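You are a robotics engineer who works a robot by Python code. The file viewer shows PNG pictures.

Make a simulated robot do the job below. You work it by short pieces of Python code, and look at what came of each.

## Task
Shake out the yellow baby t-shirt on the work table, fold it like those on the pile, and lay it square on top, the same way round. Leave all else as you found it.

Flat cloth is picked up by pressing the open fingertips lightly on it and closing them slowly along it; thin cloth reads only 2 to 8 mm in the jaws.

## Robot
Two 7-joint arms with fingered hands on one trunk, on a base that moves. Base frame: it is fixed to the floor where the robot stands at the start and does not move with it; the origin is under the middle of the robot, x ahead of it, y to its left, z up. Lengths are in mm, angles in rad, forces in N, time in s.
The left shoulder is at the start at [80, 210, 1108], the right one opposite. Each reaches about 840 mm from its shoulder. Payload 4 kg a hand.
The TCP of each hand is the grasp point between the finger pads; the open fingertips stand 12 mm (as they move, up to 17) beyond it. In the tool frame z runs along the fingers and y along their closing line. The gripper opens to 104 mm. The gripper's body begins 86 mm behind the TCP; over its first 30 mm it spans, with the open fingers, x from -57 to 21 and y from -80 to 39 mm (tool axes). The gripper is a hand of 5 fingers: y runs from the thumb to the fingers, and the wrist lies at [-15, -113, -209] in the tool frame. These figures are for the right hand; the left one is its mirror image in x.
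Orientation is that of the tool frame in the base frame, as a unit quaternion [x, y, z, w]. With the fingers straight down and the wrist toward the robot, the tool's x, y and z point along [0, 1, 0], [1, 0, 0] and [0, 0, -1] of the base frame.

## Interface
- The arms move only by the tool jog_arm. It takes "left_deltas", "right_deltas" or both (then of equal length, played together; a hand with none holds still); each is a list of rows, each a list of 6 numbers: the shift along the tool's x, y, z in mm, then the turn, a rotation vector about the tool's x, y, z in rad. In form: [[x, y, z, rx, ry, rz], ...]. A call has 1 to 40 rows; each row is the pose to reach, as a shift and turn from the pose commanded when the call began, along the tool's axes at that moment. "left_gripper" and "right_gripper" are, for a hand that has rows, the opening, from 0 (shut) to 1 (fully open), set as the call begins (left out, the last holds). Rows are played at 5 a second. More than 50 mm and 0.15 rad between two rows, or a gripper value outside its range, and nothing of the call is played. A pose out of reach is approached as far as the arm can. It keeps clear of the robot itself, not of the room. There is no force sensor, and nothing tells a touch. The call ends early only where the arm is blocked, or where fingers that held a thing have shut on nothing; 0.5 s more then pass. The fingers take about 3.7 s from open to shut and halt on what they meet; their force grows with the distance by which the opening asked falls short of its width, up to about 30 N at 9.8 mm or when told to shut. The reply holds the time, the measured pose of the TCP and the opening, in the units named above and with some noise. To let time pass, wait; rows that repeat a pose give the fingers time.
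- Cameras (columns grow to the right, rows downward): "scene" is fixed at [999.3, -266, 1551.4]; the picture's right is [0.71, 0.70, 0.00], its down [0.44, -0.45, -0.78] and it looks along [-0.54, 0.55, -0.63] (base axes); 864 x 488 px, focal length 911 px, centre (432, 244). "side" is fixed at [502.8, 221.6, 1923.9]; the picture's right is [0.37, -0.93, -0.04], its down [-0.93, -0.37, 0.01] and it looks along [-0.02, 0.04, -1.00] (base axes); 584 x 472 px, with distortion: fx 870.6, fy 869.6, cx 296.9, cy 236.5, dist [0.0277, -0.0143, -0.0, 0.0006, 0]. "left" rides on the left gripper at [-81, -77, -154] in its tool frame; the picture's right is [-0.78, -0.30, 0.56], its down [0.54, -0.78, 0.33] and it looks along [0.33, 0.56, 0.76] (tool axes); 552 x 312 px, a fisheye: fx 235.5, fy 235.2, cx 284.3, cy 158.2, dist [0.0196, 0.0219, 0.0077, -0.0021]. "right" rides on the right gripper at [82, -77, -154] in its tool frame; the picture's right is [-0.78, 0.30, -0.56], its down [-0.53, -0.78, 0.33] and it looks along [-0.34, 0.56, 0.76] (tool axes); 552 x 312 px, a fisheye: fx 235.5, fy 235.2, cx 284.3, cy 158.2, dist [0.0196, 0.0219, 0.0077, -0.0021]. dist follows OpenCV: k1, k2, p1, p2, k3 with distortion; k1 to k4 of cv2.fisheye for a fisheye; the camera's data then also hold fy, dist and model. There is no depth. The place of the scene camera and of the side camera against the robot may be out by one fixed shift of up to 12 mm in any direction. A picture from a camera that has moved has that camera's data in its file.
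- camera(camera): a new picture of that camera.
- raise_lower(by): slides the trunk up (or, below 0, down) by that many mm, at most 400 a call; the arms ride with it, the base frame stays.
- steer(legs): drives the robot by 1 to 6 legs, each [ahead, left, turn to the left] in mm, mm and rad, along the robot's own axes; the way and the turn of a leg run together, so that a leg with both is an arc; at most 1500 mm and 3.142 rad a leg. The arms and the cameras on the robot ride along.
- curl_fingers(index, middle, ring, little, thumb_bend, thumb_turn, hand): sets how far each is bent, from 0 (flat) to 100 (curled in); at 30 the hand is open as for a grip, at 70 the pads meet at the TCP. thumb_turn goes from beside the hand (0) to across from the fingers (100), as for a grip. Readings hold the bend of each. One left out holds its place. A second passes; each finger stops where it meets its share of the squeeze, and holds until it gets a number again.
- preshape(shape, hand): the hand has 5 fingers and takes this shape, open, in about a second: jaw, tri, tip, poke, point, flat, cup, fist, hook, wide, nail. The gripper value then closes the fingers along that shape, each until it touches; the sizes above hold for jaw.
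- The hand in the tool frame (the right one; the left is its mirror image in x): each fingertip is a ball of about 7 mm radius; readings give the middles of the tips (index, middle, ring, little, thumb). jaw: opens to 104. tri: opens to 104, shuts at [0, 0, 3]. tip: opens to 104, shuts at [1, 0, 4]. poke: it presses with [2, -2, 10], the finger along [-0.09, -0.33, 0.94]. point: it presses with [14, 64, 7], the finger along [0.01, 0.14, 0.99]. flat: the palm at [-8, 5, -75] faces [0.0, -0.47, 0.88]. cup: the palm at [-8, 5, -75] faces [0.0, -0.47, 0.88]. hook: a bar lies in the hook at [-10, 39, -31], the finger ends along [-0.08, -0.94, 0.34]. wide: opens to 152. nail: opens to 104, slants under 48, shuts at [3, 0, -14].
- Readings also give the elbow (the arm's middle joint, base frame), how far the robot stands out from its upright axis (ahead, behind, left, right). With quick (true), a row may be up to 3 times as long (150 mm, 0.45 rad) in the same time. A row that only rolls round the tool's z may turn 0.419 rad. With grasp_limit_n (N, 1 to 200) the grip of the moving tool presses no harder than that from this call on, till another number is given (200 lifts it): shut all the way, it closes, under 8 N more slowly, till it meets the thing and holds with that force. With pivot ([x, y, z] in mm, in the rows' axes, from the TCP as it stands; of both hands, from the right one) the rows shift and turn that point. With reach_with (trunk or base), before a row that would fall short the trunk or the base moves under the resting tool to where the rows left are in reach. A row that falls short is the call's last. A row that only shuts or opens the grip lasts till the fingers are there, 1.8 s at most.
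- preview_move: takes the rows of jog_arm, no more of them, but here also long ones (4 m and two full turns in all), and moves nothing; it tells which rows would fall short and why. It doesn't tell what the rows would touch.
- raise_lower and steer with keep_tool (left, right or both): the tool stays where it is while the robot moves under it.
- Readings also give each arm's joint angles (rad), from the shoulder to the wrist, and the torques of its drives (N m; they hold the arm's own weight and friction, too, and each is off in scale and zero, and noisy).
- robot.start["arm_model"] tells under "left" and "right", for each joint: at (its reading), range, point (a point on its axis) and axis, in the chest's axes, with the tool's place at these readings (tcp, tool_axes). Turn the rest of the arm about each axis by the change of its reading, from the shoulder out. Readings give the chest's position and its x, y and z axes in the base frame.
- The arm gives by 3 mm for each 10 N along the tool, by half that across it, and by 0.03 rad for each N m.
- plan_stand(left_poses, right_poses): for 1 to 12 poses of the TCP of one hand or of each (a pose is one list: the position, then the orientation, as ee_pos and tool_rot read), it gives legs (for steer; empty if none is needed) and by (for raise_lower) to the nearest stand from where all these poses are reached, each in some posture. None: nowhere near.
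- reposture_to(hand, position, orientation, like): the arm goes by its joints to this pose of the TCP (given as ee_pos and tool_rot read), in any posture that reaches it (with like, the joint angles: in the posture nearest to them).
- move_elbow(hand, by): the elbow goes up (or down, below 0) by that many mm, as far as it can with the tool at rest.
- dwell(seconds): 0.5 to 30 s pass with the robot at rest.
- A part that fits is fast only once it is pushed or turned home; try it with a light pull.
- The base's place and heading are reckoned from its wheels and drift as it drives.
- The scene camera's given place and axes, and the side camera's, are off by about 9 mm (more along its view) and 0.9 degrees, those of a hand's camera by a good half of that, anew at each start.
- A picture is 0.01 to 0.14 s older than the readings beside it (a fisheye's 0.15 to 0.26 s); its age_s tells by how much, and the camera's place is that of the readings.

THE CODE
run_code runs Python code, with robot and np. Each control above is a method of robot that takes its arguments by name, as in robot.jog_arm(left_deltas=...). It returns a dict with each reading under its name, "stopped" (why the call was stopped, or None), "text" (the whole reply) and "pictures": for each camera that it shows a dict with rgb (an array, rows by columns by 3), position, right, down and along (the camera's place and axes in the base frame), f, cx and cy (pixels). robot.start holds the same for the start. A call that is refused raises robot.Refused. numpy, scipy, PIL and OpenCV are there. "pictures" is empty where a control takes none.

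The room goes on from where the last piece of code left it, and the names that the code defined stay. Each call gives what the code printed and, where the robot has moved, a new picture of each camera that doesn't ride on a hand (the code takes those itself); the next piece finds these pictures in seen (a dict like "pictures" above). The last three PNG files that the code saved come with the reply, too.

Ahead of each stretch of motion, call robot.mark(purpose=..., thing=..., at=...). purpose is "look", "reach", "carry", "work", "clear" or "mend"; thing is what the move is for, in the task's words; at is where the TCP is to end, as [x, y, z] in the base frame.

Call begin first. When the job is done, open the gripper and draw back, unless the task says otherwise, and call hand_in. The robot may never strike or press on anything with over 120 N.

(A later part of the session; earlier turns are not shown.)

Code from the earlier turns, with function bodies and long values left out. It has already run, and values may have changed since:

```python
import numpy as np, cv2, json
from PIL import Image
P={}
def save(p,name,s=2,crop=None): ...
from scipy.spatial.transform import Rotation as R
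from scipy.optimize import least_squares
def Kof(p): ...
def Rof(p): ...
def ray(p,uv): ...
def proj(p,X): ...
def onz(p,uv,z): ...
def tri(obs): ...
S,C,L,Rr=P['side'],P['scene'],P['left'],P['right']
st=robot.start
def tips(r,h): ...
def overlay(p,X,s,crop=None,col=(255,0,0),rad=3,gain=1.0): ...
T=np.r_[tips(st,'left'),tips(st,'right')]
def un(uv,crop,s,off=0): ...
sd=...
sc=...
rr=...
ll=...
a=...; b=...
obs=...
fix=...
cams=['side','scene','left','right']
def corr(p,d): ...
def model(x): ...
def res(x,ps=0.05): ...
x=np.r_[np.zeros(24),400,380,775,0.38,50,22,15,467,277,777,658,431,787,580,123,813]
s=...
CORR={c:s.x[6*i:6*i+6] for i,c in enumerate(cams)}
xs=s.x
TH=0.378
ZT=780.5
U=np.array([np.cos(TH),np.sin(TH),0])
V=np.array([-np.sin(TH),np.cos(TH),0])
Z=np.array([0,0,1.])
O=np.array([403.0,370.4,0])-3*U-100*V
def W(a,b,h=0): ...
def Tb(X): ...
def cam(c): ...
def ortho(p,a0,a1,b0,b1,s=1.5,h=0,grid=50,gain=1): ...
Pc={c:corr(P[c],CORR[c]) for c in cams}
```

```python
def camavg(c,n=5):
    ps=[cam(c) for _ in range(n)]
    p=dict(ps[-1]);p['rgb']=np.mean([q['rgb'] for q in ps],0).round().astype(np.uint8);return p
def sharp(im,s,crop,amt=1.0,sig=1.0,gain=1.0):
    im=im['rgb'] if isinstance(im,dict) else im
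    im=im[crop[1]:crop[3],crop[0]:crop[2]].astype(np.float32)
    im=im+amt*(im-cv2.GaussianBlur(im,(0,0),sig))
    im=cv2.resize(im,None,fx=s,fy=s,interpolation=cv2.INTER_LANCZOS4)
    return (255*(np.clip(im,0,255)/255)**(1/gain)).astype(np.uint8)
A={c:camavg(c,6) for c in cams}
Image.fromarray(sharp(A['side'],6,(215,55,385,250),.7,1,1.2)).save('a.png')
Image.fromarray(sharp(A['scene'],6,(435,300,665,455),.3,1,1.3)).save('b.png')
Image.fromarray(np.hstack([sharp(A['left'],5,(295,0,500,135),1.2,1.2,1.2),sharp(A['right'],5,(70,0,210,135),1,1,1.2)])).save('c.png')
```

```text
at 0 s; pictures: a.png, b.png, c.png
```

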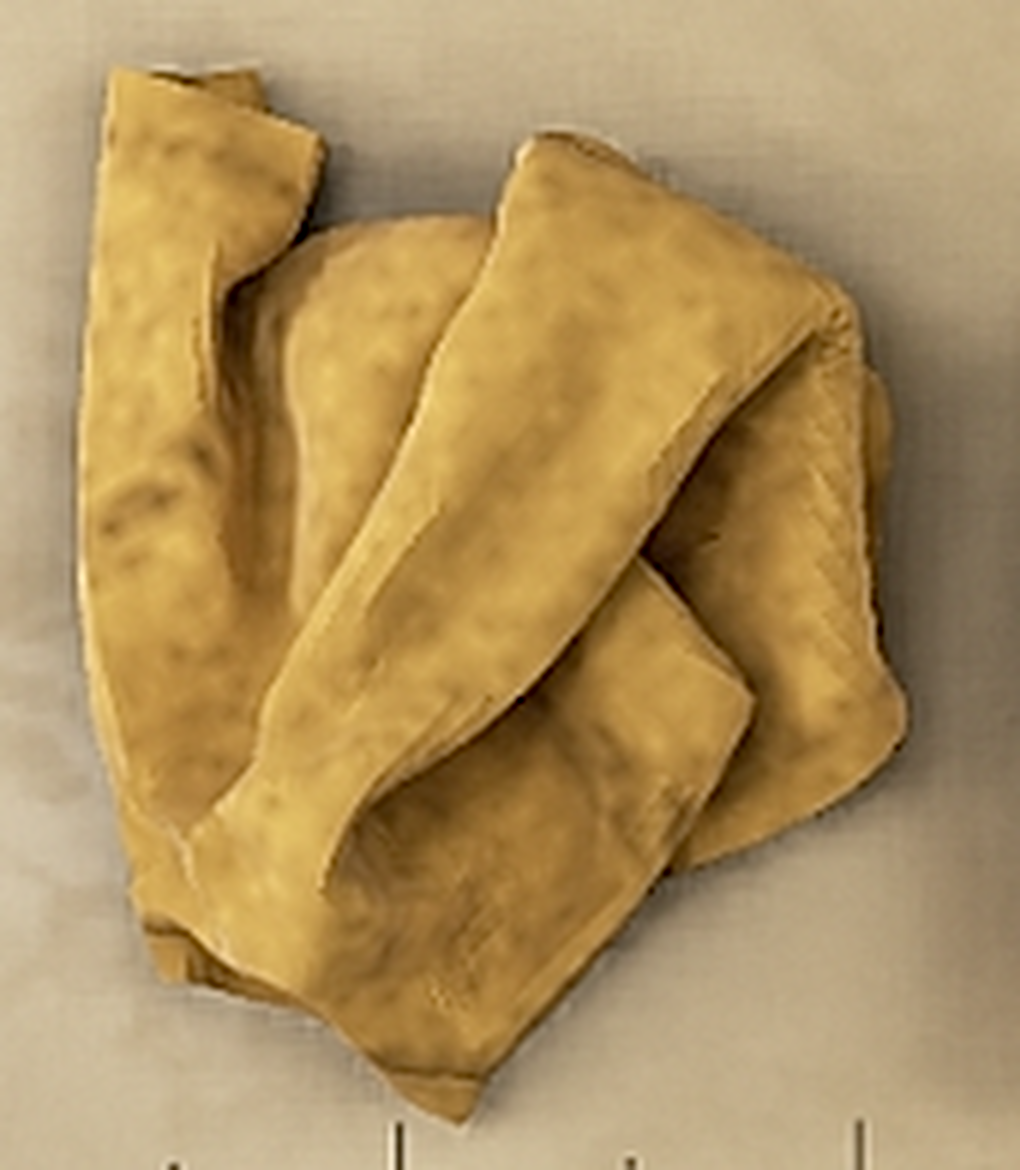

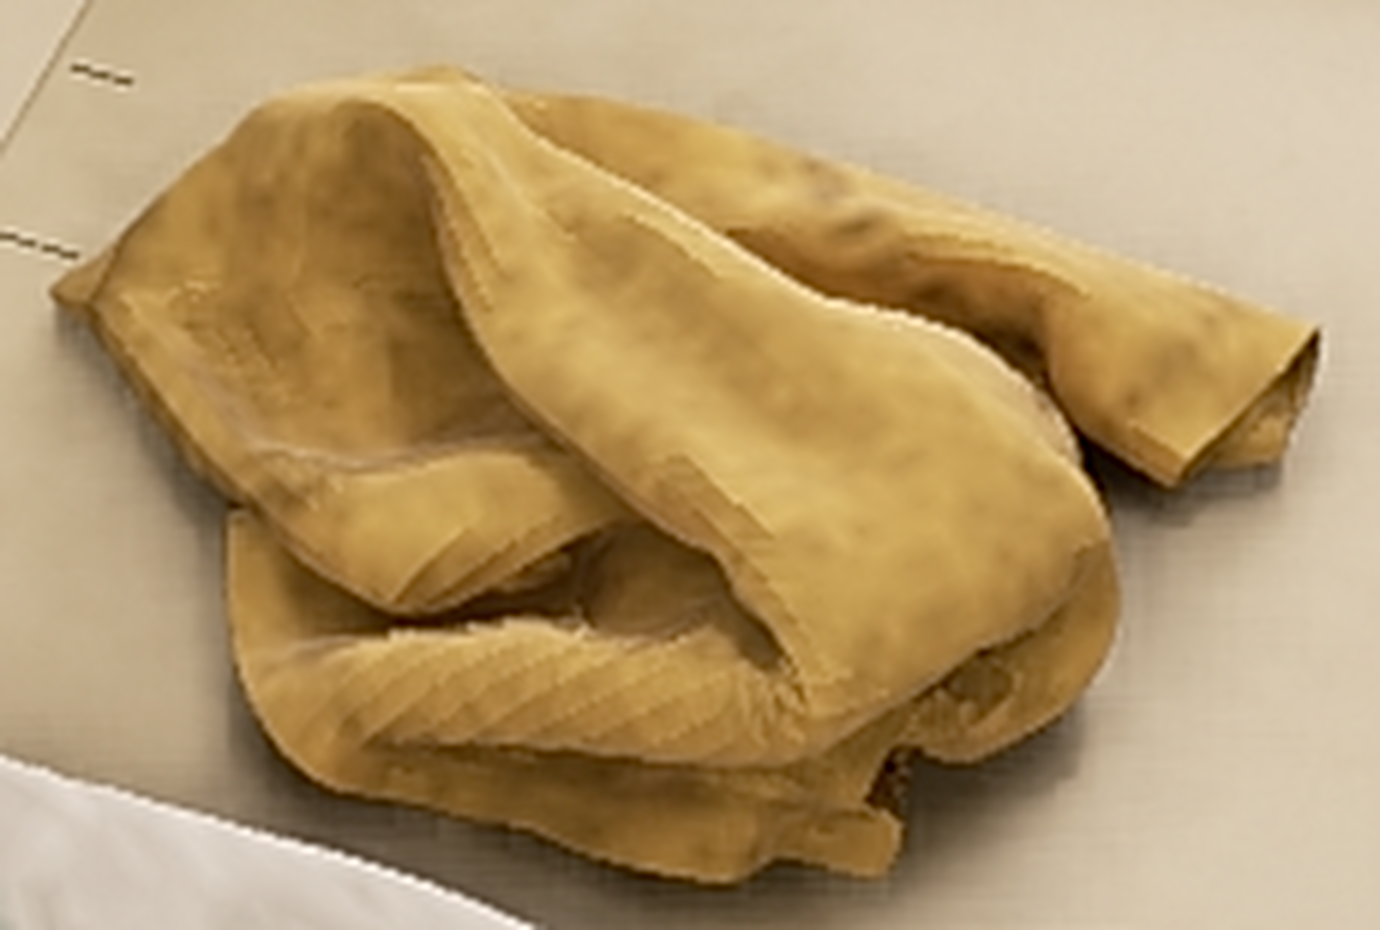

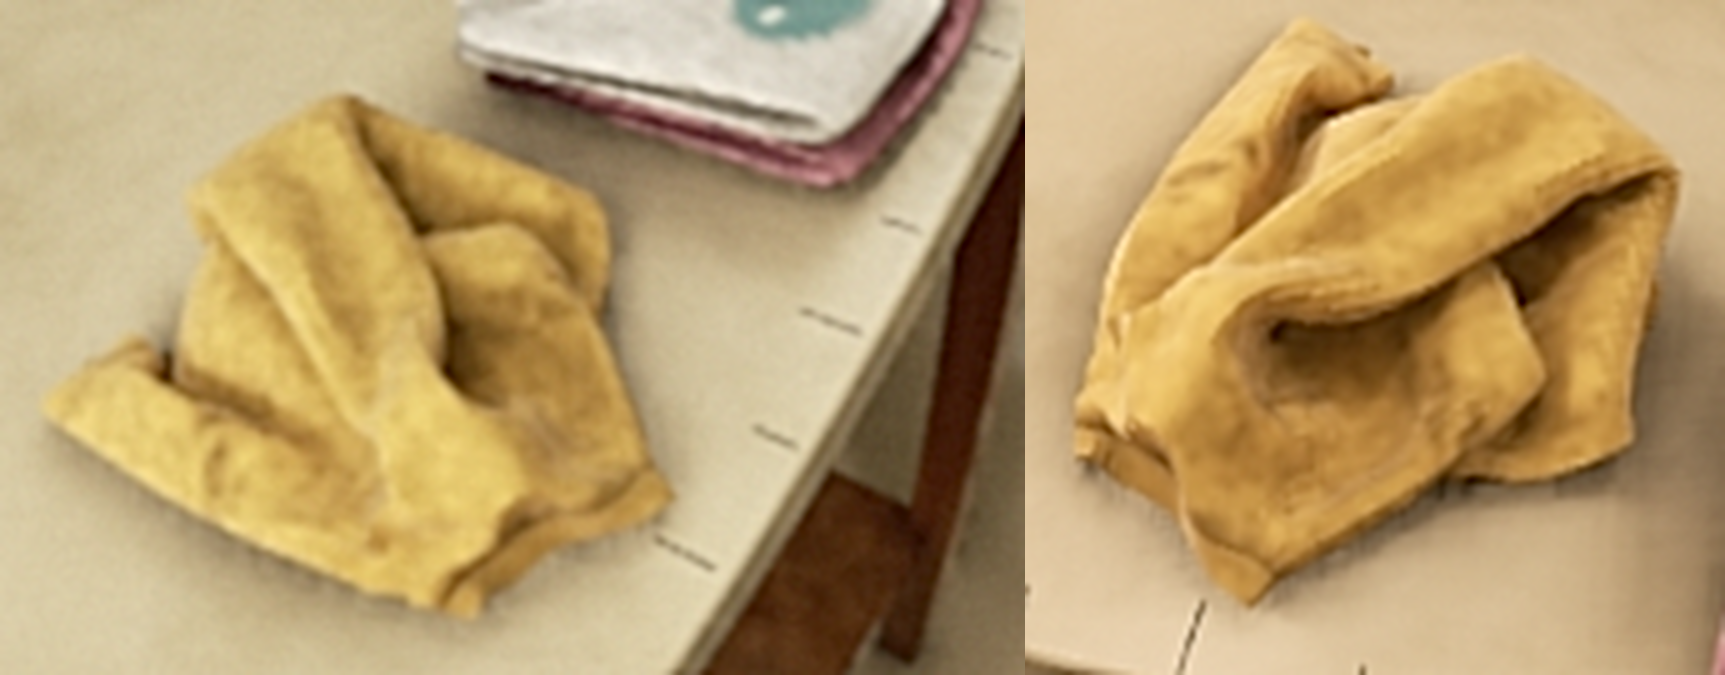

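```python
AM=st['arm_model']
def fk(h,q,allpts=False):
    m=AM[h];Rm=np.eye(3);t=np.zeros(3);pts=[]
    for i in range(7):
        p=np.array(m['point'][i]);ax=np.array(m['axis'][i]);ax=ax/np.linalg.norm(ax)
        pts.append(Rm@p+t)
        Ri=R.from_rotvec(ax*(q[i]-m['at'][i])).as_matrix()
        t=t+Rm@(p-Ri@p);Rm=Rm@Ri
    out=(Rm@np.array(m['tcp'])+t,Rm@np.array(m['tool_axes']).T)
    return out+(np.array(pts),) if allpts else out
def rot(yaw=0,pitch=0,roll=0):
    # yaw about the vertical from the table's ahead; pitch>0 swings the fingers toward tool +y; roll about tool y
    base=R.from_matrix(np.array([V,U,-Z]).T)
    return R.from_rotvec(Z*np.radians(yaw))*base*R.from_rotvec([-np.radians(pitch),0,0])*R.from_rotvec([0,np.radians(roll),0])
def ik(h,X,Rt,chest,head,q0=None):
    Rc=R.from_rotvec([0,0,head]);x=Rc.inv().apply(X-chest);Rm=(Rc.inv()*Rt).as_matrix()
    lo,hi=np.array(AM[h]['range']).T
    sg=1 if h=='left' else -1
    best=None
    for q in ([q0] if q0 is not None else [np.array(AM[h]['at']),np.array([sg*1.,.3,-sg*1.5,1.5,sg*1.2,-1.2,0])]):
        def f(qq):
            p,M=fk(h,qq)
            return np.r_[p-x,300*R.from_matrix(M@Rm.T).as_rotvec(),1.5*((qq-(lo+hi)/2)/((hi-lo)/2))**3]
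        s=least_squares(f,np.clip(q,lo+.01,hi-.01),bounds=(lo,hi))
        if best is None or s.cost<best.cost: best=s
    return best.x,np.linalg.norm(best.fun[:6]),np.min(np.minimum(best.x-lo,hi-best.x))
sS=lambda uv:un(uv,(215,55),6); sC=lambda uv:un(uv,(435,300),6); sL=lambda uv:un(uv,(295,0),5); sR=lambda uv:un(uv,(70,0),5,1025)
for n,o in {'right fold':[(A['side'],sS((752,700))),(A['scene'],sC((395,608))),(A['right'],sR((1545,378)))],
 'right mark':[(A['side'],sS((675,820))),(A['scene'],sC((300,490))),(A['right'],sR((1458,415)))],
 'left mark':[(A['side'],sS((140,505))),(A['scene'],sC((820,180))),(A['left'],sL((212,462))),(A['right'],sR((1200,183)))],
 'collar r base':[(A['side'],sS((485,1075))),(A['scene'],sC((92,310))),(A['right'],sR((1275,572)))],
 'collar l':[(A['side'],sS((165,978))),(A['left'],sL((478,612))),(A['right'],sR((1080,455)))],
 'ridge':[(A['side'],sS((340,850))),(A['scene'],sC((370,102))),(A['right'],sR((1250,310)))],
 'ridge far':[(A['side'],sS((835,320))),(A['scene'],sC((805,700))),(A['right'],sR((1672,178)))],
 'cuff2':[(A['side'],sS((322,140))),(A['scene'],sC((1175,485)))]}.items():
    X,e=tri(o);print(n,Tb(X),e)
tests=[('left',(140,55,10),(-80,0)),('right',(85,-52,10),(53,0)),('left',(400,170,420),(0,30)),('right',(400,-60,420),(0,30)),('left',(30,170,20),(0,30)),('right',(30,-60,20),(0,30)),('left',(340,170,10),(-90,0)),('right',(80,200,10),(90,0)),('right',(340,-60,10),(90,0)),('left',(80,-100,10),(-90,0)),('left',(190,-165,60),(-35,0)),('right',(190,-280,60),(35,0))]
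for a0,zc in [(-400,1108),(-400,1220),(-350,1220),(-450,1220),(-400,1300)]:
    ch=W(a0,0);ch[2]=zc
    print(a0,zc,[ '%.0f/%.2f'%ik(h,W(*p),rot(*o),ch,TH)[1:] for h,p,o in tests])
```

```text
right fold [116.7 -77.5  19.3] [0.8, 0.6, 0.4]
right mark [ 91.7 -58.5  21.4] [2.4, 1.0, 2.5]
left mark [158.3  53.4  20. ] [1.0, 1.3, 2.2, 3.5]
collar r base [ 35.7 -18.7   7.1] [0.3, 0.1, 0.3]
collar l [57.7 50.4  3.8] [0.7, 0.5, 0.8]
ridge [82.3  6.8 55.9] [2.2, 1.1, 2.1]
ridge far [193.9 -94.7  46.9] [0.8, 1.5, 0.9]
cuff2 [238.5  15.    7.9] [0.5, 0.5]
-400 1108 ['0/0.80', '0/0.51', '0/0.50', '0/0.38', '0/0.37', '0/0.50', '71/0.00', '0/0.86', '69/0.00', '0/0.85', '0/0.87', '0/0.48']
-400 1220 ['0/0.88', '0/0.92', '0/0.82', '0/0.69', '0/0.70', '0/0.83', '93/0.00', '0/0.60', '91/0.00', '0/0.95', '0/0.69', '0/0.92']
-350 1220 ['0/0.88', '0/0.79', '0/0.85', '0/0.83', '0/0.52', '0/0.75', '55/0.00', '0/0.87', '53/0.00', '0/0.95', '0/0.96', '0/0.82']
-450 1220 ['0/0.63', '0/1.00', '0/0.38', '0/0.14', '0/0.83', '0/0.93', '131/0.00', '0/0.10', '129/0.00', '0/0.65', '0/0.28', '0/0.84']
-400 1300 ['0/0.68', '0/1.07', '0/0.89', '0/0.76', '0/0.69', '0/0.92', '117/0.00', '0/0.15', '116/0.00', '0/0.67', '0/0.41', '0/0.91']
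at 0 s; pictures: none, as the robot has not moved
```

```python
from scipy.interpolate import PchipInterpolator
CMD={}
LAST=[st]
def sync(r,hs=('left','right')):
    LAST[0]=r
    for h in hs: CMD[h]=(np.array(r[h+'_ee_pos'],float),R.from_quat(r[h+'_tool_rot']))
def show(r):
    LAST[0]=r
    print('t',r['clock'],'stopped',r['stopped'],'chest',r['chest position'])
    for h in ('left','right'):
        Rm=R.from_quat(r[h+'_tool_rot']);e=(rot().inv()*Rm).as_euler('ZXY',degrees=True)*[-1,-1,1]
        print(h,Tb(r[h+'_ee_pos']),'ypr',e,'gap',r[h+'_finger_gap'],'elbow',Tb(r[h+'_elbow']),'q',np.round(r[h+'_joint angles'],2).tolist())
robot.mark(purpose='reach',thing='yellow baby t-shirt',at=W(85,-52,120).tolist())
r=robot.raise_lower(by=100)
x0,y0,h0=r['robot x, y, heading']
d=W(-350,0)[:2]-[x0,y0];dth=TH-h0
ang=-(h0+dth/2);leg=np.array([[np.cos(ang),-np.sin(ang)],[np.sin(ang),np.cos(ang)]])@d/np.sinc(dth/2/np.pi)
r=robot.steer(legs=[[float(leg[0]),float(leg[1]),float(dth)]])
print(r['text']);sync(r);show(r);print(Tb(list(r['robot x, y, heading'][:2])+[0]))
```

```text
clock: 3.9
left_ee_pos: [283.4, 716.4, 1045.9]
left_tool_rot: [0.564, 0.826, -0.001, 0.0]
left_finger_gap: 103.7
left_shape: jaw
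left_bend: [30.0, 30.0, 30.0, 30.0, 30.0, 97.0]
left_fingertips: [[-6.9, 58.0, 3.6], [10.5, 59.0, 4.2], [28.8, 60.1, 0.3], [43.6, 57.1, -18.6], [0.5, -59.1, 2.8]]
left_joint angles: [1.593, 0.99, -0.768, 1.841, 1.159, -1.751, -0.178]
left_joint torques: [0.29, 16.19, 3.23, 1.34, 0.07, 0.82, 0.08]
left_elbow: [1.0, 584.0, 1032.0]
right_ee_pos: [470.5, 368.2, 1049.1]
right_tool_rot: [0.565, 0.825, -0.002, 0.0]
right_finger_gap: 103.7
right_shape: jaw
right_bend: [30.0, 30.0, 30.0, 30.0, 30.0, 97.0]
right_fingertips: [[6.3, 58.1, 3.2], [-11.2, 59.3, 3.2], [-28.2, 59.1, 0.1], [-43.4, 57.0, -19.4], [0.1, -59.2, 1.8]]
right_joint angles: [-1.449, 1.038, 0.771, 1.733, -1.096, -1.696, 0.138]
right_joint torques: [-1.18, 14.33, -4.78, 1.35, -0.14, 0.91, 0.03]
right_elbow: [184.0, 214.0, 1044.0]
trunk travel left (down, up): [-584.0, 256.0]
robot x, y, heading: [107.2, 136.9, 0.371]
stands out: [500.0, 270.0, 540.0, 290.0]
chest position: [109.3, 143.3, 1208.4]
chest axes: [[0.9317, 0.3632, -0.0016], [-0.3632, 0.9317, -0.0022], [0.0007, 0.0026, 1.0]]
t 3.9 stopped None chest [109.3, 143.3, 1208.4]
left [ 19.5 465.7 265.4] ypr [-0.3 -0.1 -0.1] gap 103.7 elbow [-291.8  446.9  251.5] q [1.59, 0.99, -0.77, 1.84, 1.16, -1.75, -0.18]
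right [ 64.9  73.  268.6] ypr [-0.5 -0.2 -0.1] gap 103.7 elbow [-258.3   35.5  263.5] q [-1.45, 1.04, 0.77, 1.73, -1.1, -1.7, 0.14]
[-358.1   -7.8 -780.5]
at 4 s; pictures: scene, side
```

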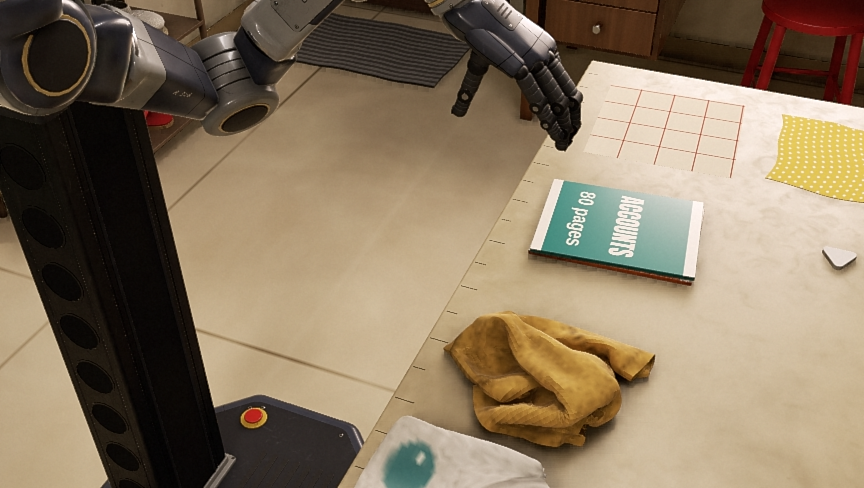

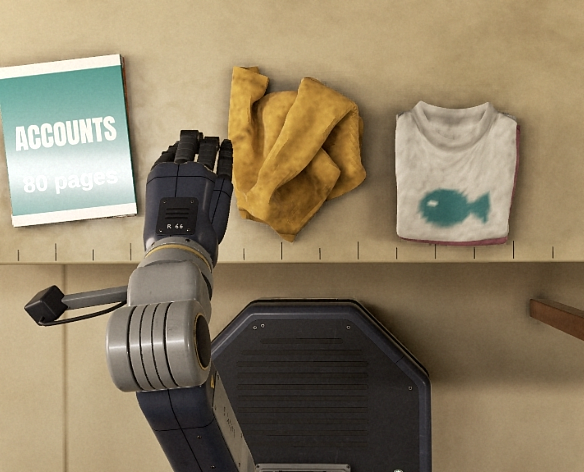

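```python
B={c:camavg(c,3) for c in ['left','right']}
_,pts=model(xs);TK=np.array([v for k,v in pts.items()])
Image.fromarray(overlay(B['left'],TK,2.5,rad=2)).save('a.png')
Image.fromarray(overlay(B['right'],TK,2.5,rad=2)).save('b.png')
def delta(h,p,Rt):
    p0,R0=CMD[h]
    return [float(v) for v in np.r_[R0.inv().apply(p-p0),(R0.inv()*Rt).as_rotvec()]]
print(robot.preview_move(right_deltas=[delta('right',W(80,-60,130),rot(53)),delta('right',W(80,-60,10),rot(53))],left_deltas=[delta('left',W(135,200,130),rot(-70)),delta('left',W(135,200,30),rot(-70))])['text'])
ch=np.array(r['chest position'])
print(np.round(ik('right',W(80,-60,130),rot(53),ch,.371)[0],2).tolist(),np.round(ik('right',W(80,-60,130),rot(53),ch,.371,np.array([1.,1.,-.8,1.8,1.1,-1.7,0]))[0],2).tolist())
```

```text
every row is in reach
left fingertips at the last pose, as now bent (base frame): [[522.0, 463.0, 808.0], [535.0, 474.0, 807.0], [549.0, 484.0, 811.0], [558.0, 497.0, 830.0], [449.0, 555.0, 809.0]]
right fingertips at the last pose, as now bent (base frame): [[543.0, 307.0, 788.0], [559.0, 304.0, 787.0], [576.0, 299.0, 791.0], [590.0, 293.0, 810.0], [518.0, 193.0, 789.0]]
[-1.16, 1.41, 1.8, 1.89, -0.7, -1.52, -1.78] [0.81, 1.01, -1.52, 1.89, 0.99, -1.14, 0.08]
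at 4 s; pictures: scene, side, a.png, b.png
```

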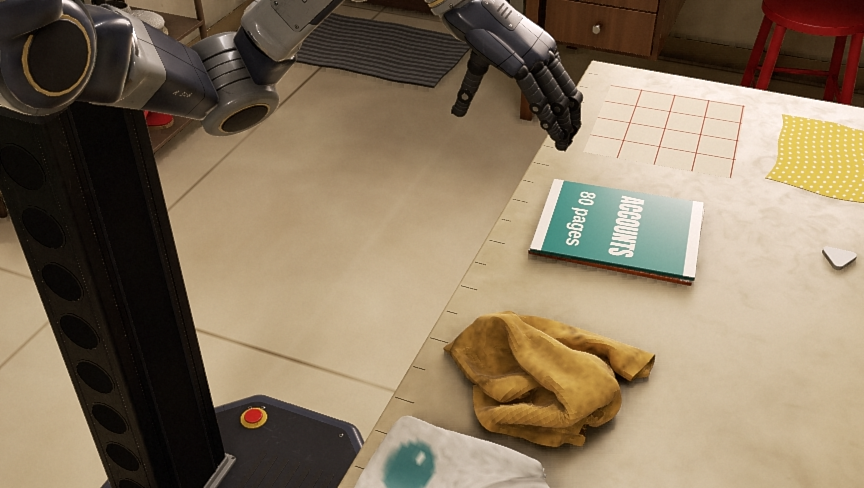

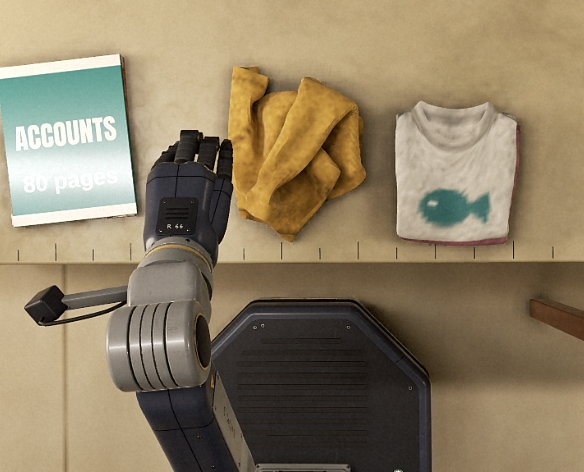

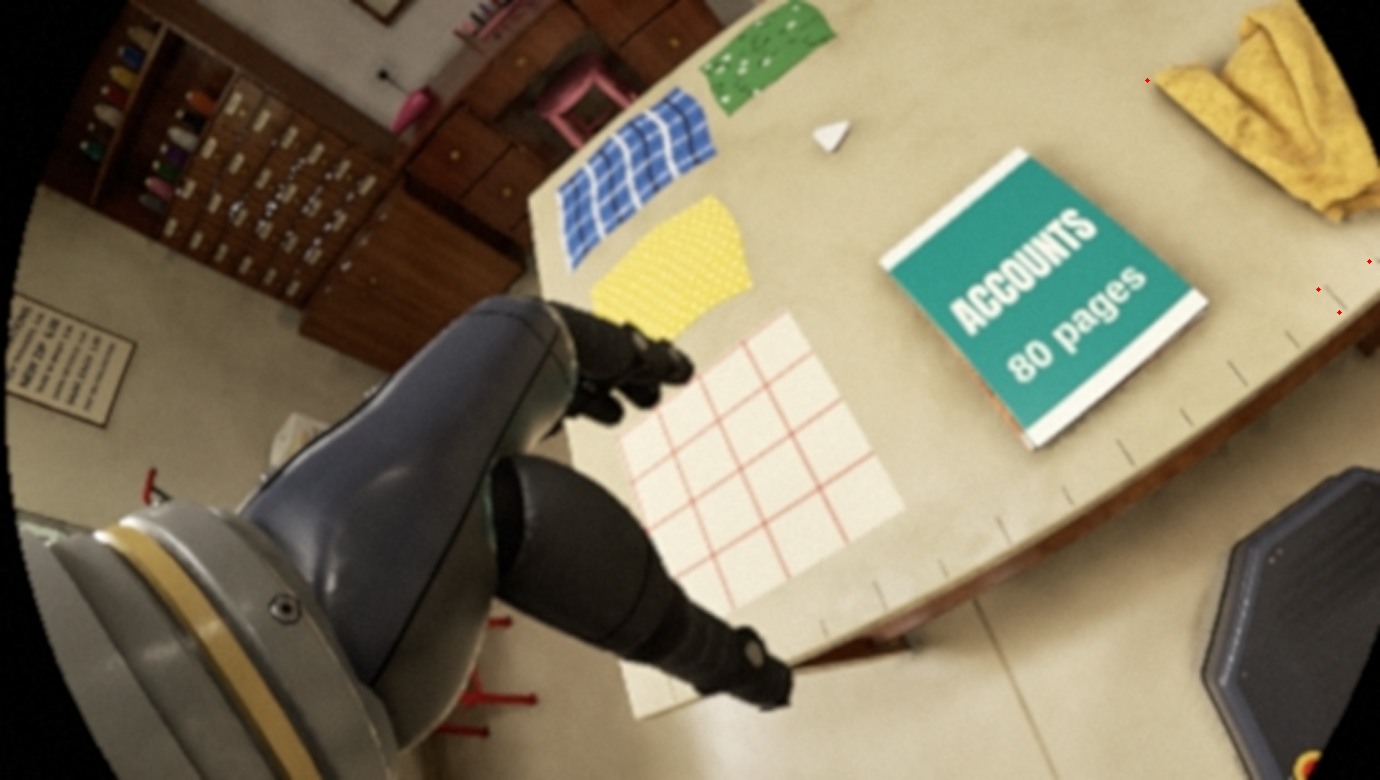

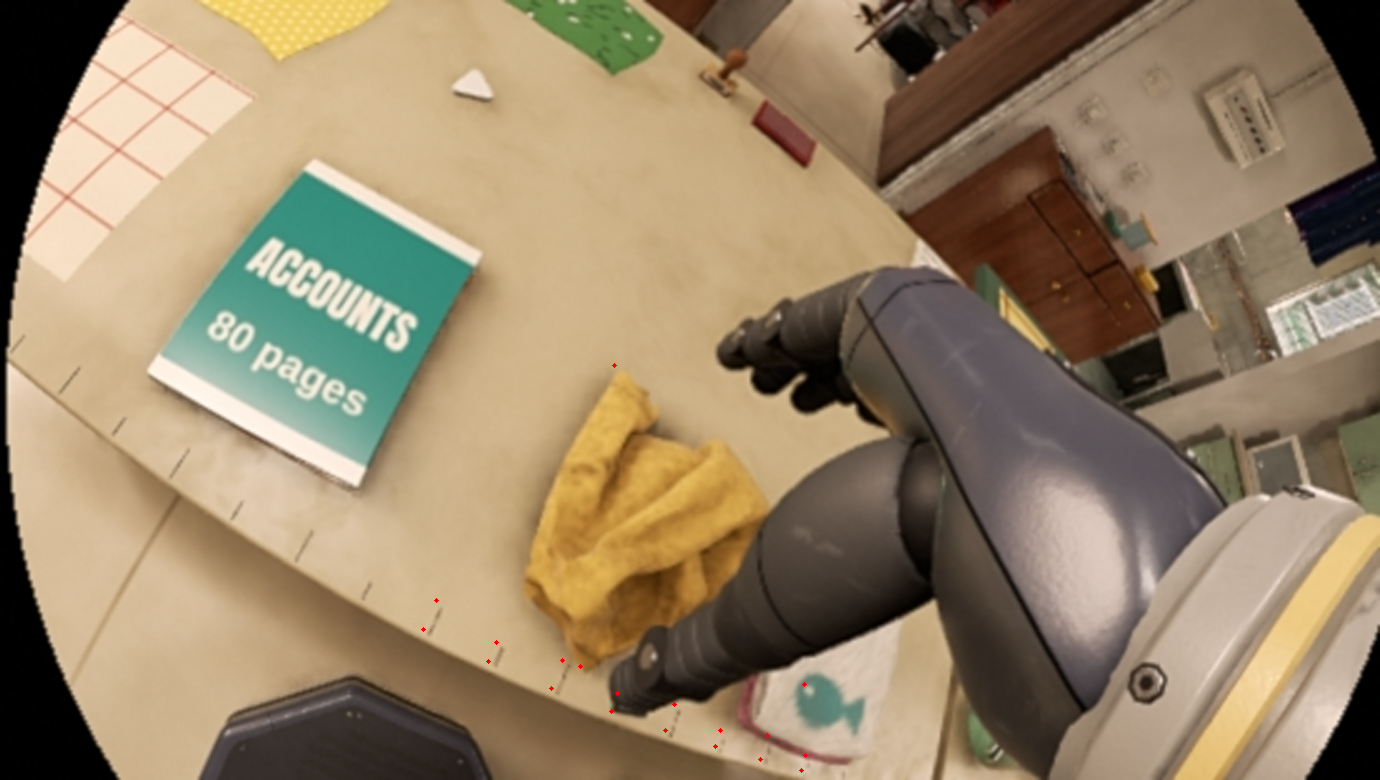

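```python
def raw(c,p): 
    # undo CORR
    d=CORR[c];M=R.from_rotvec(d[3:]).as_matrix().T@Rof(p);q=dict(p)
    q['right'],q['down'],q['along']=M;q['position']=p['position']-d[:3]@M;return q
views={'left2':('left',raw('left',B['left'])),'right2':('right',raw('right',B['right']))}
l2={0:((1326,286),(1346,310)),-1:((1287,332),(1299,346)),-2:((1229,361),(1247,386)),-3:((1182,409),(1193,425)),-4:((1117,439),(1134,465)),-5:((1064,487),(1073,504)),-6:((999,516),(1012,544)),-7:((939,560),(946,577)),-8:((877,582),(886,611))}
r2={0:((441,608),(430,634)),1:((502,649),(496,666)),2:((568,666),(558,693)),-1:((371,583),(363,598)),-2:((313,532),(296,561)),-3:((242,501),(232,519)),-4:((188,449),(170,477)),-5:((126,418),(113,434)),-6:((80,367),(59,393)),4:((679,709),(672,736))}
obs2=list(obs)
for v,d in (('left2',l2),('right2',r2)):
    for k,(a,b) in d.items():
        obs2+=[(v,f'{k}i',un(a,(0,0),2.5),.7),(v,f'{k}o',un(b,(0,0),2.5),.7)]
u25=lambda q:un(q,(0,0),2.5)
obs2+=[('left2','ysl',u25((1156,79)),1.2),('right2','ysl',u25((621,372)),1.2),('right2','eye',u25((808,690)),1.2)]
for n,d in {'fr':{'side':(120,55),'scene':(695,277),'left2':u25((1021,148)),'right2':u25((482,255))},'nr':{'side':(136,215),'scene':(529,251),'left2':u25((1208,299)),'right2':u25((358,484))},
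 'nl':{'side':(11,226),'scene':(554,179),'left2':u25((1033,448)),'right2':u25((148,371))},'fl':{'scene':(704,202),'left2':u25((879,261)),'right2':u25((315,159))}}.items():
    for v,uv in d.items(): obs2.append((v,n,np.array(uv,float),1.2))
def xf(p,t):  # move a camera by planar transform t about the old origin O0
    Rz=R.from_rotvec([0,0,t[2]]);q=dict(p)
    q['position']=Rz.apply(p['position']-O0)+O0+[t[0],t[1],0]
    for k in('right','down','along'): q[k]=Rz.apply(p[k])
    return q
O0=O.copy()
def model2(x):
    cs,pts=model(x)
    x0,y0,z0,th,pitch,li,si=x[24:31]
    u=np.array([np.cos(th),np.sin(th),0]);v=np.array([np.sin(th),-np.cos(th),0])
    for k in range(-9,0):
        o=np.array([x0,y0,z0])+v*pitch*k;pts[f'{k}o']=o;pts[f'{k}i']=o+u*(li if k%2==0 else si)
    for i,n in enumerate(['fr','nr','nl','fl']): pts[n]=x[43+3*i:46+3*i]
    for vn,(c,p) in views.items():
        i=cams.index(c);cs[vn]=xf(corr(p,x[6*i:6*i+6]),x[40:43])
    return cs,pts
def res2(x):
    cs,pts=model2(x);r=[]
    for c,n,uv,s in obs2: r+=list((proj(cs[c],pts[n])[0]-uv)/s)
    for c,i,uv in fix: r+=list((proj(cs[c],T[i])[0]-uv)/1.8)
    for i in range(4):
        r+=list(x[6*i:6*i+3]/(8 if i<2 else 3.5));r+=list(x[6*i+3:6*i+6]/(0.01 if i<2 else 0.006))
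    r.append((x[28]-50)/.05)
    return np.array(r)
x=np.r_[xs,0,0,0,W(270,210,10),W(65,190,10),W(50,355,10),W(255,380,10)]
s=least_squares(res2,x,x_scale='jac');x2=s.x
print(s.cost*2,len(s.fun));print(np.round(s.x[24:43],4).tolist())
for i,c in enumerate(cams): print(c,s.x[6*i:6*i+3],np.degrees(s.x[6*i+3:6*i+6]))
CORR={c:s.x[6*i:6*i+6] for i,c in enumerate(cams)}
t=x2[40:43];Rz=R.from_rotvec([0,0,-t[2]])
tinv=np.r_[-Rz.apply([t[0],t[1],0])[:2],-t[2]]
thw=x2[27];Uw=np.array([np.cos(thw),np.sin(thw),0]);Vw=np.array([-np.sin(thw),np.cos(thw),0])
Ow=x2[24:27]-3*Uw-100*Vw
O=Rz.apply(Ow-O0)+O0+[tinv[0],tinv[1],0];TH=thw-t[2];ZT=O[2]
U=np.array([np.cos(TH),np.sin(TH),0]);V=np.array([-np.sin(TH),np.cos(TH),0])
def cam(c):
    p=corr(robot.camera(camera=c)['pictures'][c],CORR[c])
    return xf(p,tinv) if c in('side','scene') else p
print(O,TH,[Tb(Rz.apply(x2[43+3*i:46+3*i]-O0)+O0+[tinv[0],tinv[1],0]) for i in range(4)])
```

```text
110.62047604264345 299
[403.0831, 370.2962, 781.1824, 0.3778, 50.019, 21.9659, 13.9665, 465.8351, 273.1599, 783.2716, 651.1968, 425.8613, 792.8406, 576.2454, 124.1897, 818.9228, -0.5382, 5.6148, 0.0094]
side [-4.7  0.2  3.3] [ 0.   0.1 -0.4]
scene [-12.2  -4.   15. ] [-0.   0.1 -0.5]
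left [ 1.7 -1.7 -3.8] [-0.5 -0.1  0.1]
right [2.4 0.3 8.2] [ 0.3 -0.2 -0. ]
[437.7 270.6 781.2] 0.3684054295757092 [array([271.7, 208.3,  13.7]), array([ 64.5, 187.9,  10.1]), array([ 48.9, 354.2,  10. ]), array([256.5, 372.2,  13.6])]
at 4 s; pictures: none, as the robot has not moved
```

```python
ch=np.array(LAST[0]['chest position'])
tgt=W(70,-72,160);Rt=rot(50)
q,e,m=ik('right',tgt,Rt,ch,.371,np.array([1.,1.,-.8,1.8,1.1,-1.7,0]))
print(np.round(q,2).tolist(),e,m)
robot.mark(purpose='reach',thing='yellow baby t-shirt',at=W(85,-52,15).tolist())
r=robot.reposture_to(hand='right',position=tgt.tolist(),orientation=Rt.as_quat().tolist(),like=q.tolist())
show(r);sync(r)
p=camavg('right',3)
Image.fromarray(overlay(p,[W(85,-52,20),W(35.7,-18.7,7),W(116.7,-77.5,19.3),W(57.7,50.4,4)],2.5,rad=2)).save('a.png')
```

```text
[0.88, 1.14, -1.54, 2.0, 1.05, -1.14, 0.22] 0.0018047078773544417 0.567665569538782
t 9.3 stopped None chest [110.2, 141.7, 1208.3]
left [ 16.5 471.3 264.8] ypr [ 0.2 -0.1 -0.1] gap 103.7 elbow [-295.8  449.   249.8] q [1.6, 0.99, -0.77, 1.84, 1.16, -1.75, -0.18]
right [ 69.8 -71.7 160.1] ypr [50.2  0.1 -0.3] gap 103.7 elbow [-117.5 -430.2  289.8] q [0.88, 1.1, -1.51, 2.01, 1.03, -1.18, 0.2]
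at 9 s; pictures: scene, side, a.png
```

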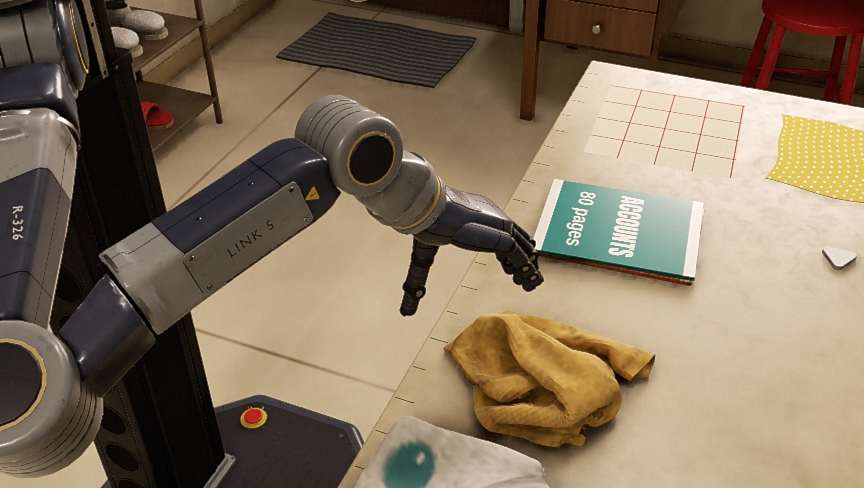

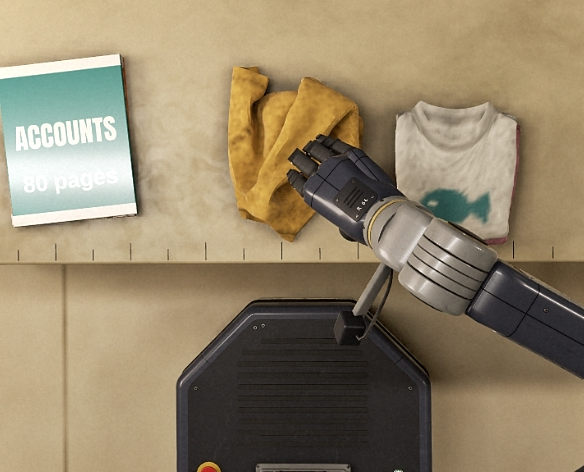

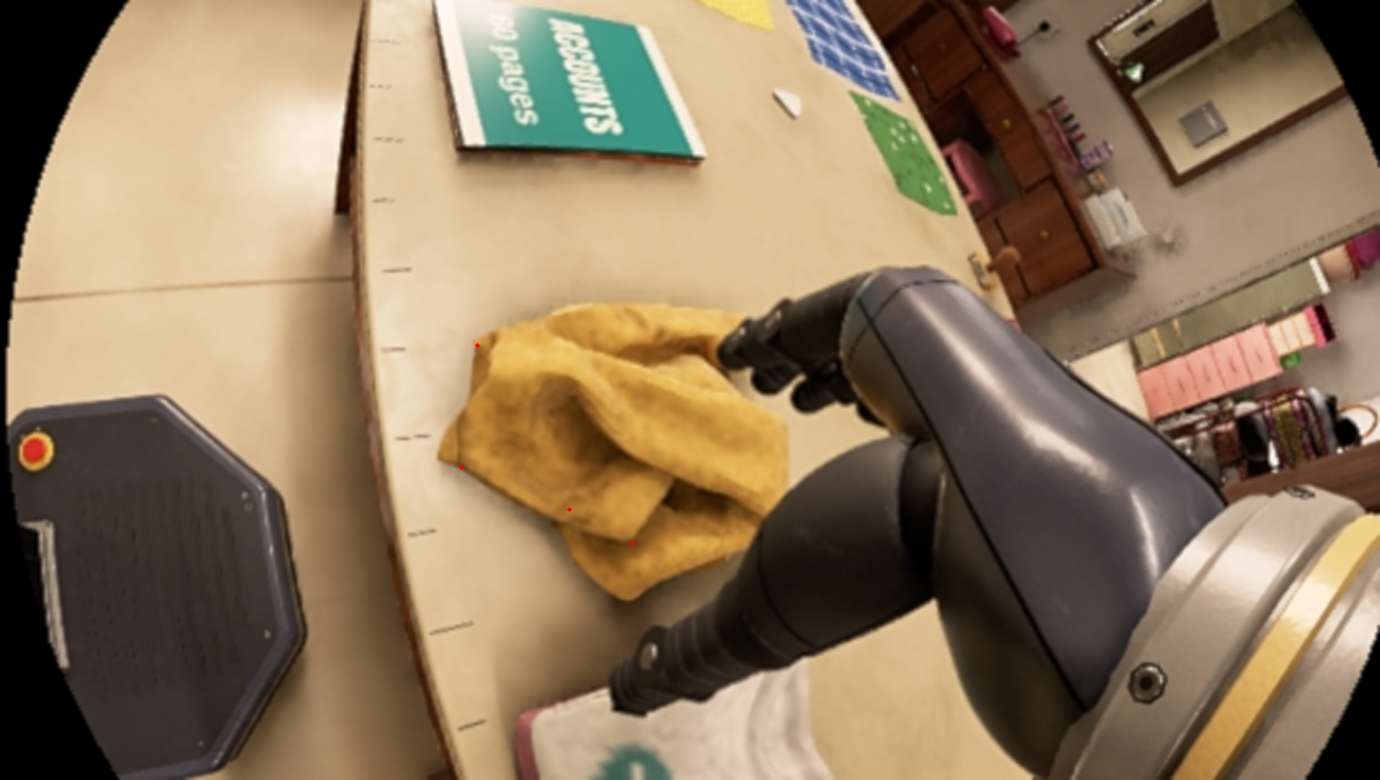

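```python
H1=camavg('right',6)
Image.fromarray(sharp(H1,9,(165,115,325,250),1.0,1.1,1.25)).save('a.png')
A={c:(xf(corr(raw(c,A[c]),np.zeros(6)),tinv) if False else A[c]) for c in A}
A2={c:xf(corr(P[c],CORR[c]),tinv) for c in cams}
for c in cams: A2[c]['rgb']=A[c]['rgb']
Image.fromarray(np.hstack([ortho(p,0,160,-130,80,3,h=14,grid=20,gain=1.2) for p in (A2['side'],H1,A2['scene'])])).save('b.png')
```

```text
at 9 s; pictures: a.png, b.png
```

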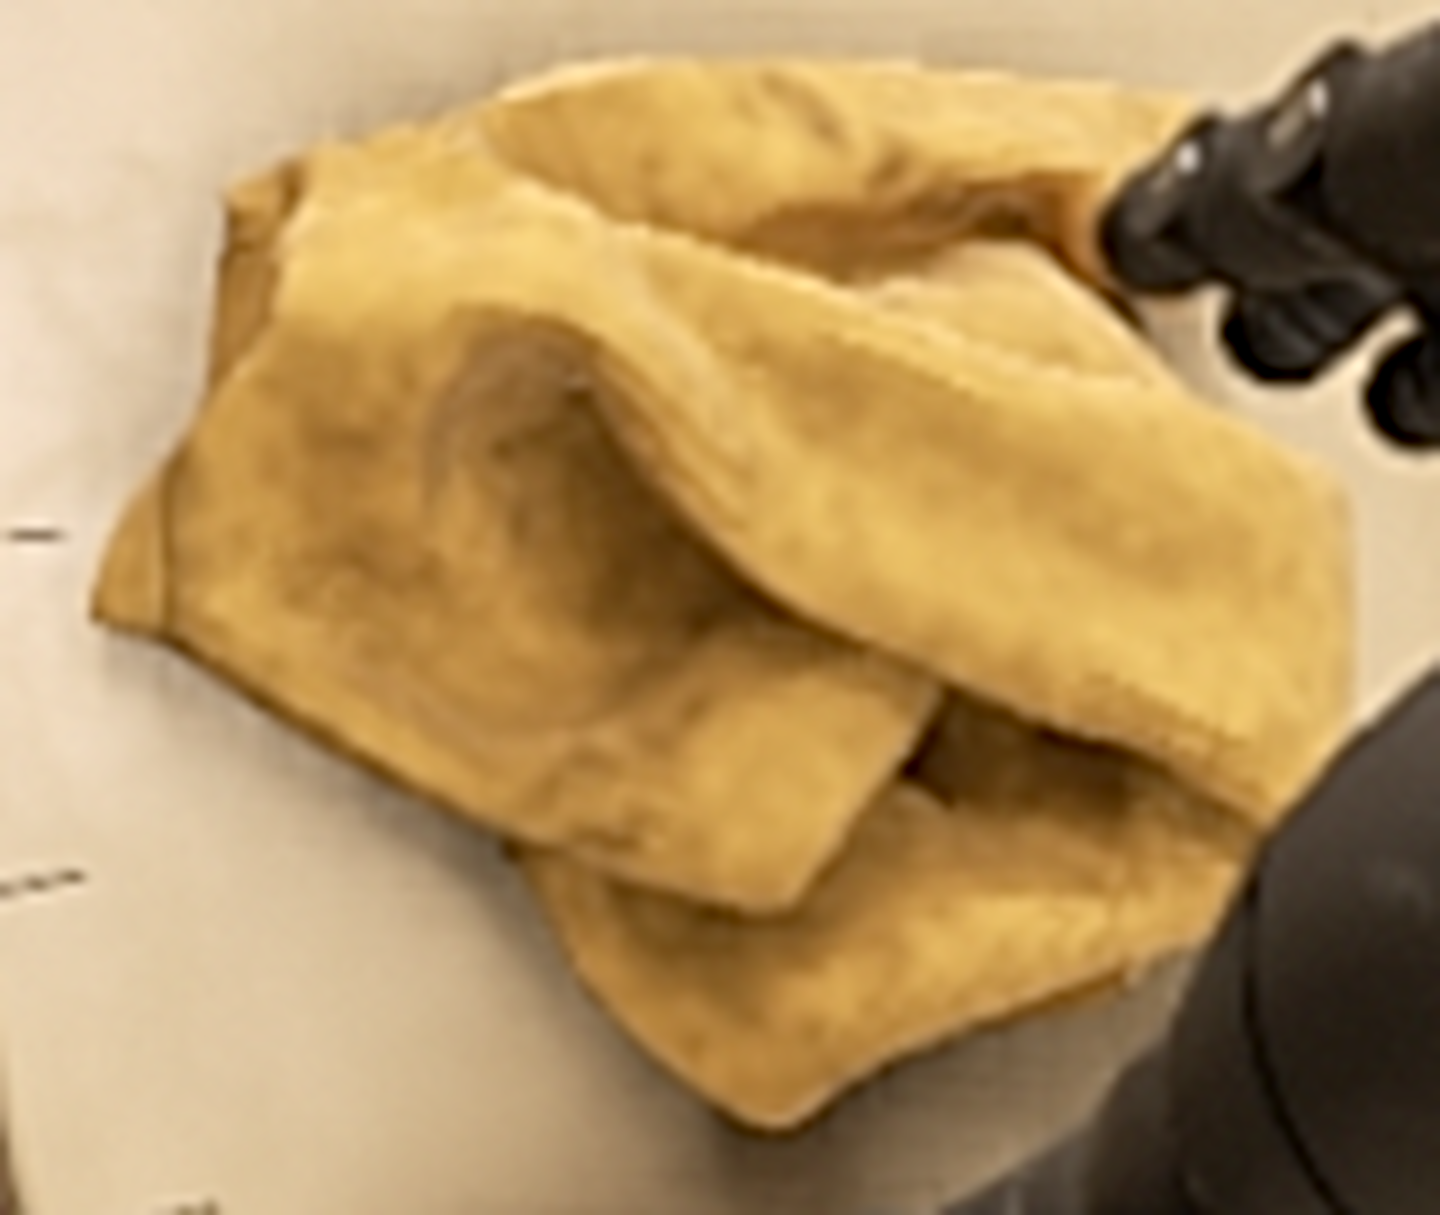

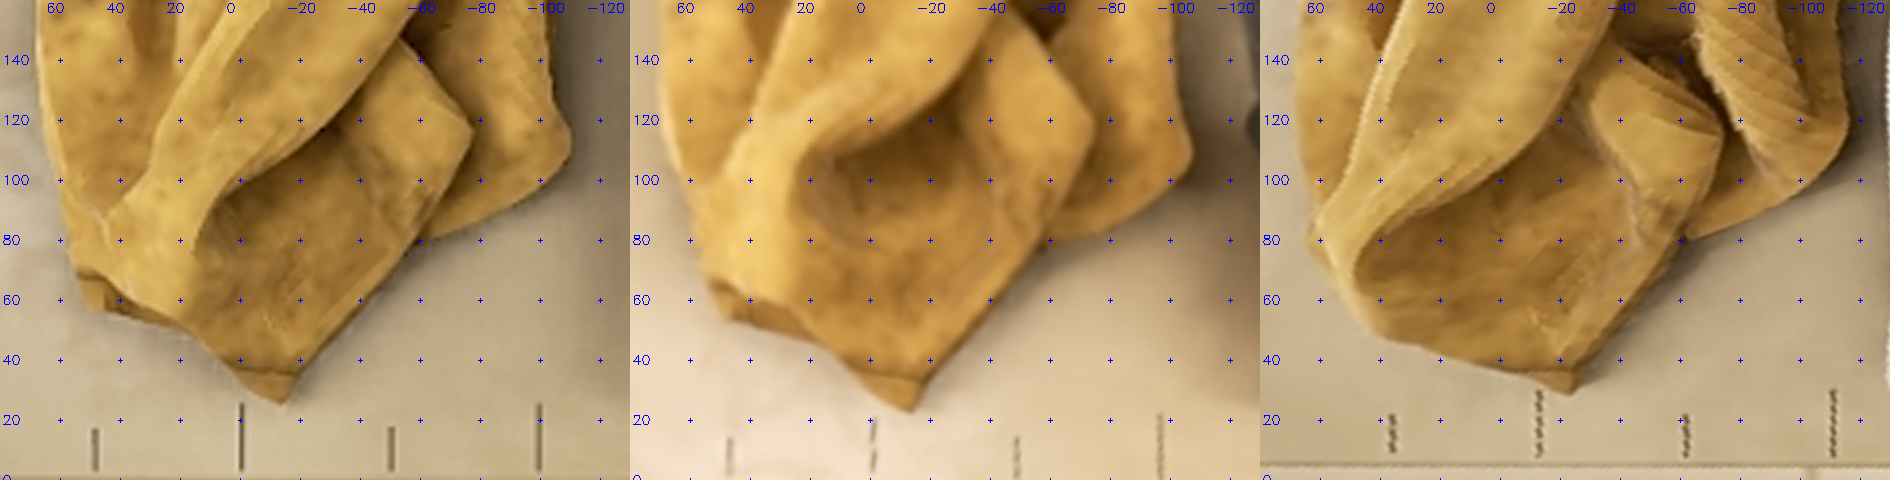

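```python
def pose6(h):
    p,Rm=CMD[h];e=(rot().inv()*Rm).as_euler('ZXY',degrees=True)*[-1,-1,1]
    return np.r_[Tb(p),e]
def full(w): return np.r_[w,np.zeros(6-len(w))].astype(float)
def path(h,wps,ns,ease=True):
    K=np.array([pose6(h)]+[full(w) for w in wps]);t=np.r_[0,np.cumsum(ns)].astype(float)
    if ease:
        from scipy.interpolate import CubicHermiteSpline
        if len(K)>2: d=PchipInterpolator(t,K).derivative()(t)
        else: d=np.zeros_like(K)
        d[0]=.4*(K[1]-K[0])/(t[1]-t[0]);d[-1]=.2*(K[-1]-K[-2])/(t[-1]-t[-2])
        f=CubicHermiteSpline(t,K,d);return f(np.arange(1,t[-1]+1))
    return np.array([np.interp(np.arange(1,t[-1]+1),t,K[:,i]) for i in range(6)]).T
def rows(h,Q): return [delta(h,W(*q[:3]),rot(*q[3:])) for q in Q]
def play(Qs,grip={},preview=False,**kw):
    args={h+'_deltas':rows(h,Q) for h,Q in Qs.items()}
    for h,Q in Qs.items():
        D=np.r_[np.zeros((1,6)),args[h+'_deltas']]
        ms=np.linalg.norm(np.diff(D[:,:3],axis=0),axis=1).max();Rs=R.from_rotvec(D[:,3:]);mr=(Rs[:-1].inv()*Rs[1:]).magnitude().max()
        if preview: print(h,'max step %.0f %.3f'%(ms,mr))
    if preview: print(robot.preview_move(**args)['text'][:900]);return
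    for h,g in grip.items(): args[h+'_gripper']=float(np.clip(g/104.,0,1))
    r=robot.jog_arm(**args,**kw)
    for h,Q in Qs.items(): CMD[h]=(W(*Q[-1][:3]),rot(*Q[-1][3:]))
    if r['stopped']: print('STOPPED',r['text'][:600]);sync(r,Qs.keys())
    show(r);return r
def go(ns,left=None,right=None,gl=None,gr=None,ease=True,**kw):
    Qs={h:path(h,w,ns,ease) for h,w in (('left',left),('right',right)) if w is not None}
    return play(Qs,{h:g for h,g in (('left',gl),('right',gr)) if g is not None},**kw)
def tipsT(r,h): return Tb(tips(r,h))
CMD['right']=(tgt,Rt)
Lw=[(95,200,150,-50,8),(125,72,52,-82,12)];Rw=[(66,-60,100,52,10),(66,-47,50,53,18)]
go([9,6],left=Lw+[],right=Rw,preview=True)
go([9,6,5],left=Lw+[(125,61,19,-82,12)],right=Rw+[(73,-37,22,53,18)],preview=True)
```

```text
left max step 41 0.118
right max step 11 0.029
every row is in reach
left fingertips at the last pose, as now bent (base frame): [[550.0, 328.0, 843.0], [566.0, 336.0, 842.0], [580.0, 344.0, 846.0], [590.0, 357.0, 864.0], [500.0, 432.0, 820.0]]
right fingertips at the last pose, as now bent (base frame): [[526.0, 306.0, 846.0], [542.0, 303.0, 846.0], [558.0, 297.0, 849.0], [571.0, 285.0, 867.0], [501.0, 197.0, 811.0]]
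left max step 41 0.123
right max step 9 0.031
every row is in reach
left fingertips at the last pose, as now bent (base frame): [[554.0, 318.0, 810.0], [569.0, 325.0, 809.0], [584.0, 334.0, 813.0], [594.0, 347.0, 831.0], [504.0, 421.0, 787.0]]
right fingertips at the last pose, as now bent (base frame): [[529.0, 318.0, 818.0], [545.0, 315.0, 818.0], [561.0, 309.0, 821.0], [574.0, 297.0, 839.0], [504.0, 209.0, 783.0]]
at 9 s; pictures: scene, side
```

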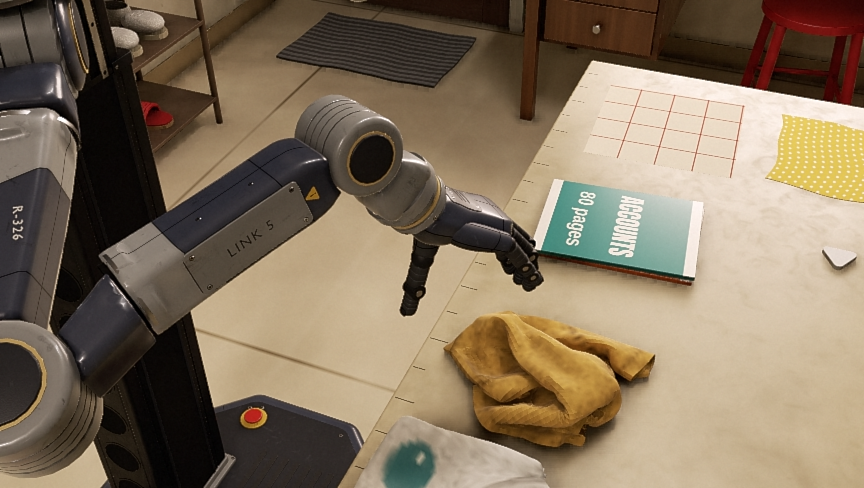

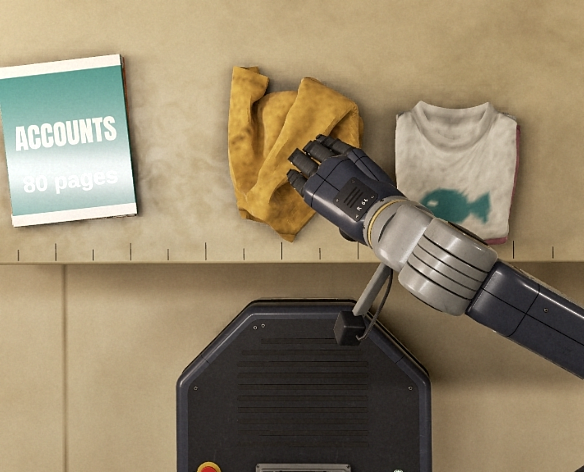

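```python
robot.mark(purpose='reach',thing='yellow baby t-shirt, both shoulders',at=W(125,61,19).tolist())
r=go([9,6],left=Lw,right=Rw,gl=38,gr=40)
for h in('left','right'): print(r[h+'_fingertips']);print(tipsT(r,h))
def handpics(s=2,n=2,gain=1.3,name='a.png',crop={'left':(170,40,480,312),'right':(90,40,400,312)}):
    ps={h:camavg(h,n) for h in('left','right')}
    Image.fromarray(np.hstack([sharp(ps[h],s,crop[h],.7,1.1,gain) for h in('left','right')])).save(name);return ps
ps=handpics(3)
```

```text
t 13.3 stopped None chest [111.0, 140.9, 1208.3]
left [124.2  71.2  52.3] ypr [-81.9  12.1  -0.1] gap 37.5 elbow [-156.6  346.   188.8] q [0.76, 0.68, -1.17, 1.39, 1.38, -1.26, -1.14]
right [ 66.1 -47.9  50.3] ypr [52.9 17.8  0.1] gap 39.4 elbow [-220.4 -424.7  219.8] q [1.25, 0.78, -1.99, 1.87, 0.85, -0.55, -0.18]
[[-6.1, 25.5, 3.6], [10.6, 25.8, 3.7], [26.9, 26.8, -0.1], [42.1, 29.1, -12.2], [-0.3, -27.7, 3.0]]
[[121.8  44.9  54.1]
 [138.4  47.   54.1]
 [154.6  49.1  58. ]
 [169.6  51.5  70.3]
 [120.2  97.4  43.6]]
[[5.4, 27.9, 4.3], [-11.0, 27.0, 3.9], [-26.9, 26.1, -0.2], [-43.0, 29.7, -11.6], [0.2, -27.7, 2.2]]
[[ 78.6 -22.4  54.7]
 [ 91.1 -33.1  54.8]
 [102.5 -44.4  58.5]
 [115.3 -54.1  70.4]
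 [ 50.4 -68.3  39.8]]
at 13 s; pictures: scene, side, a.png
```

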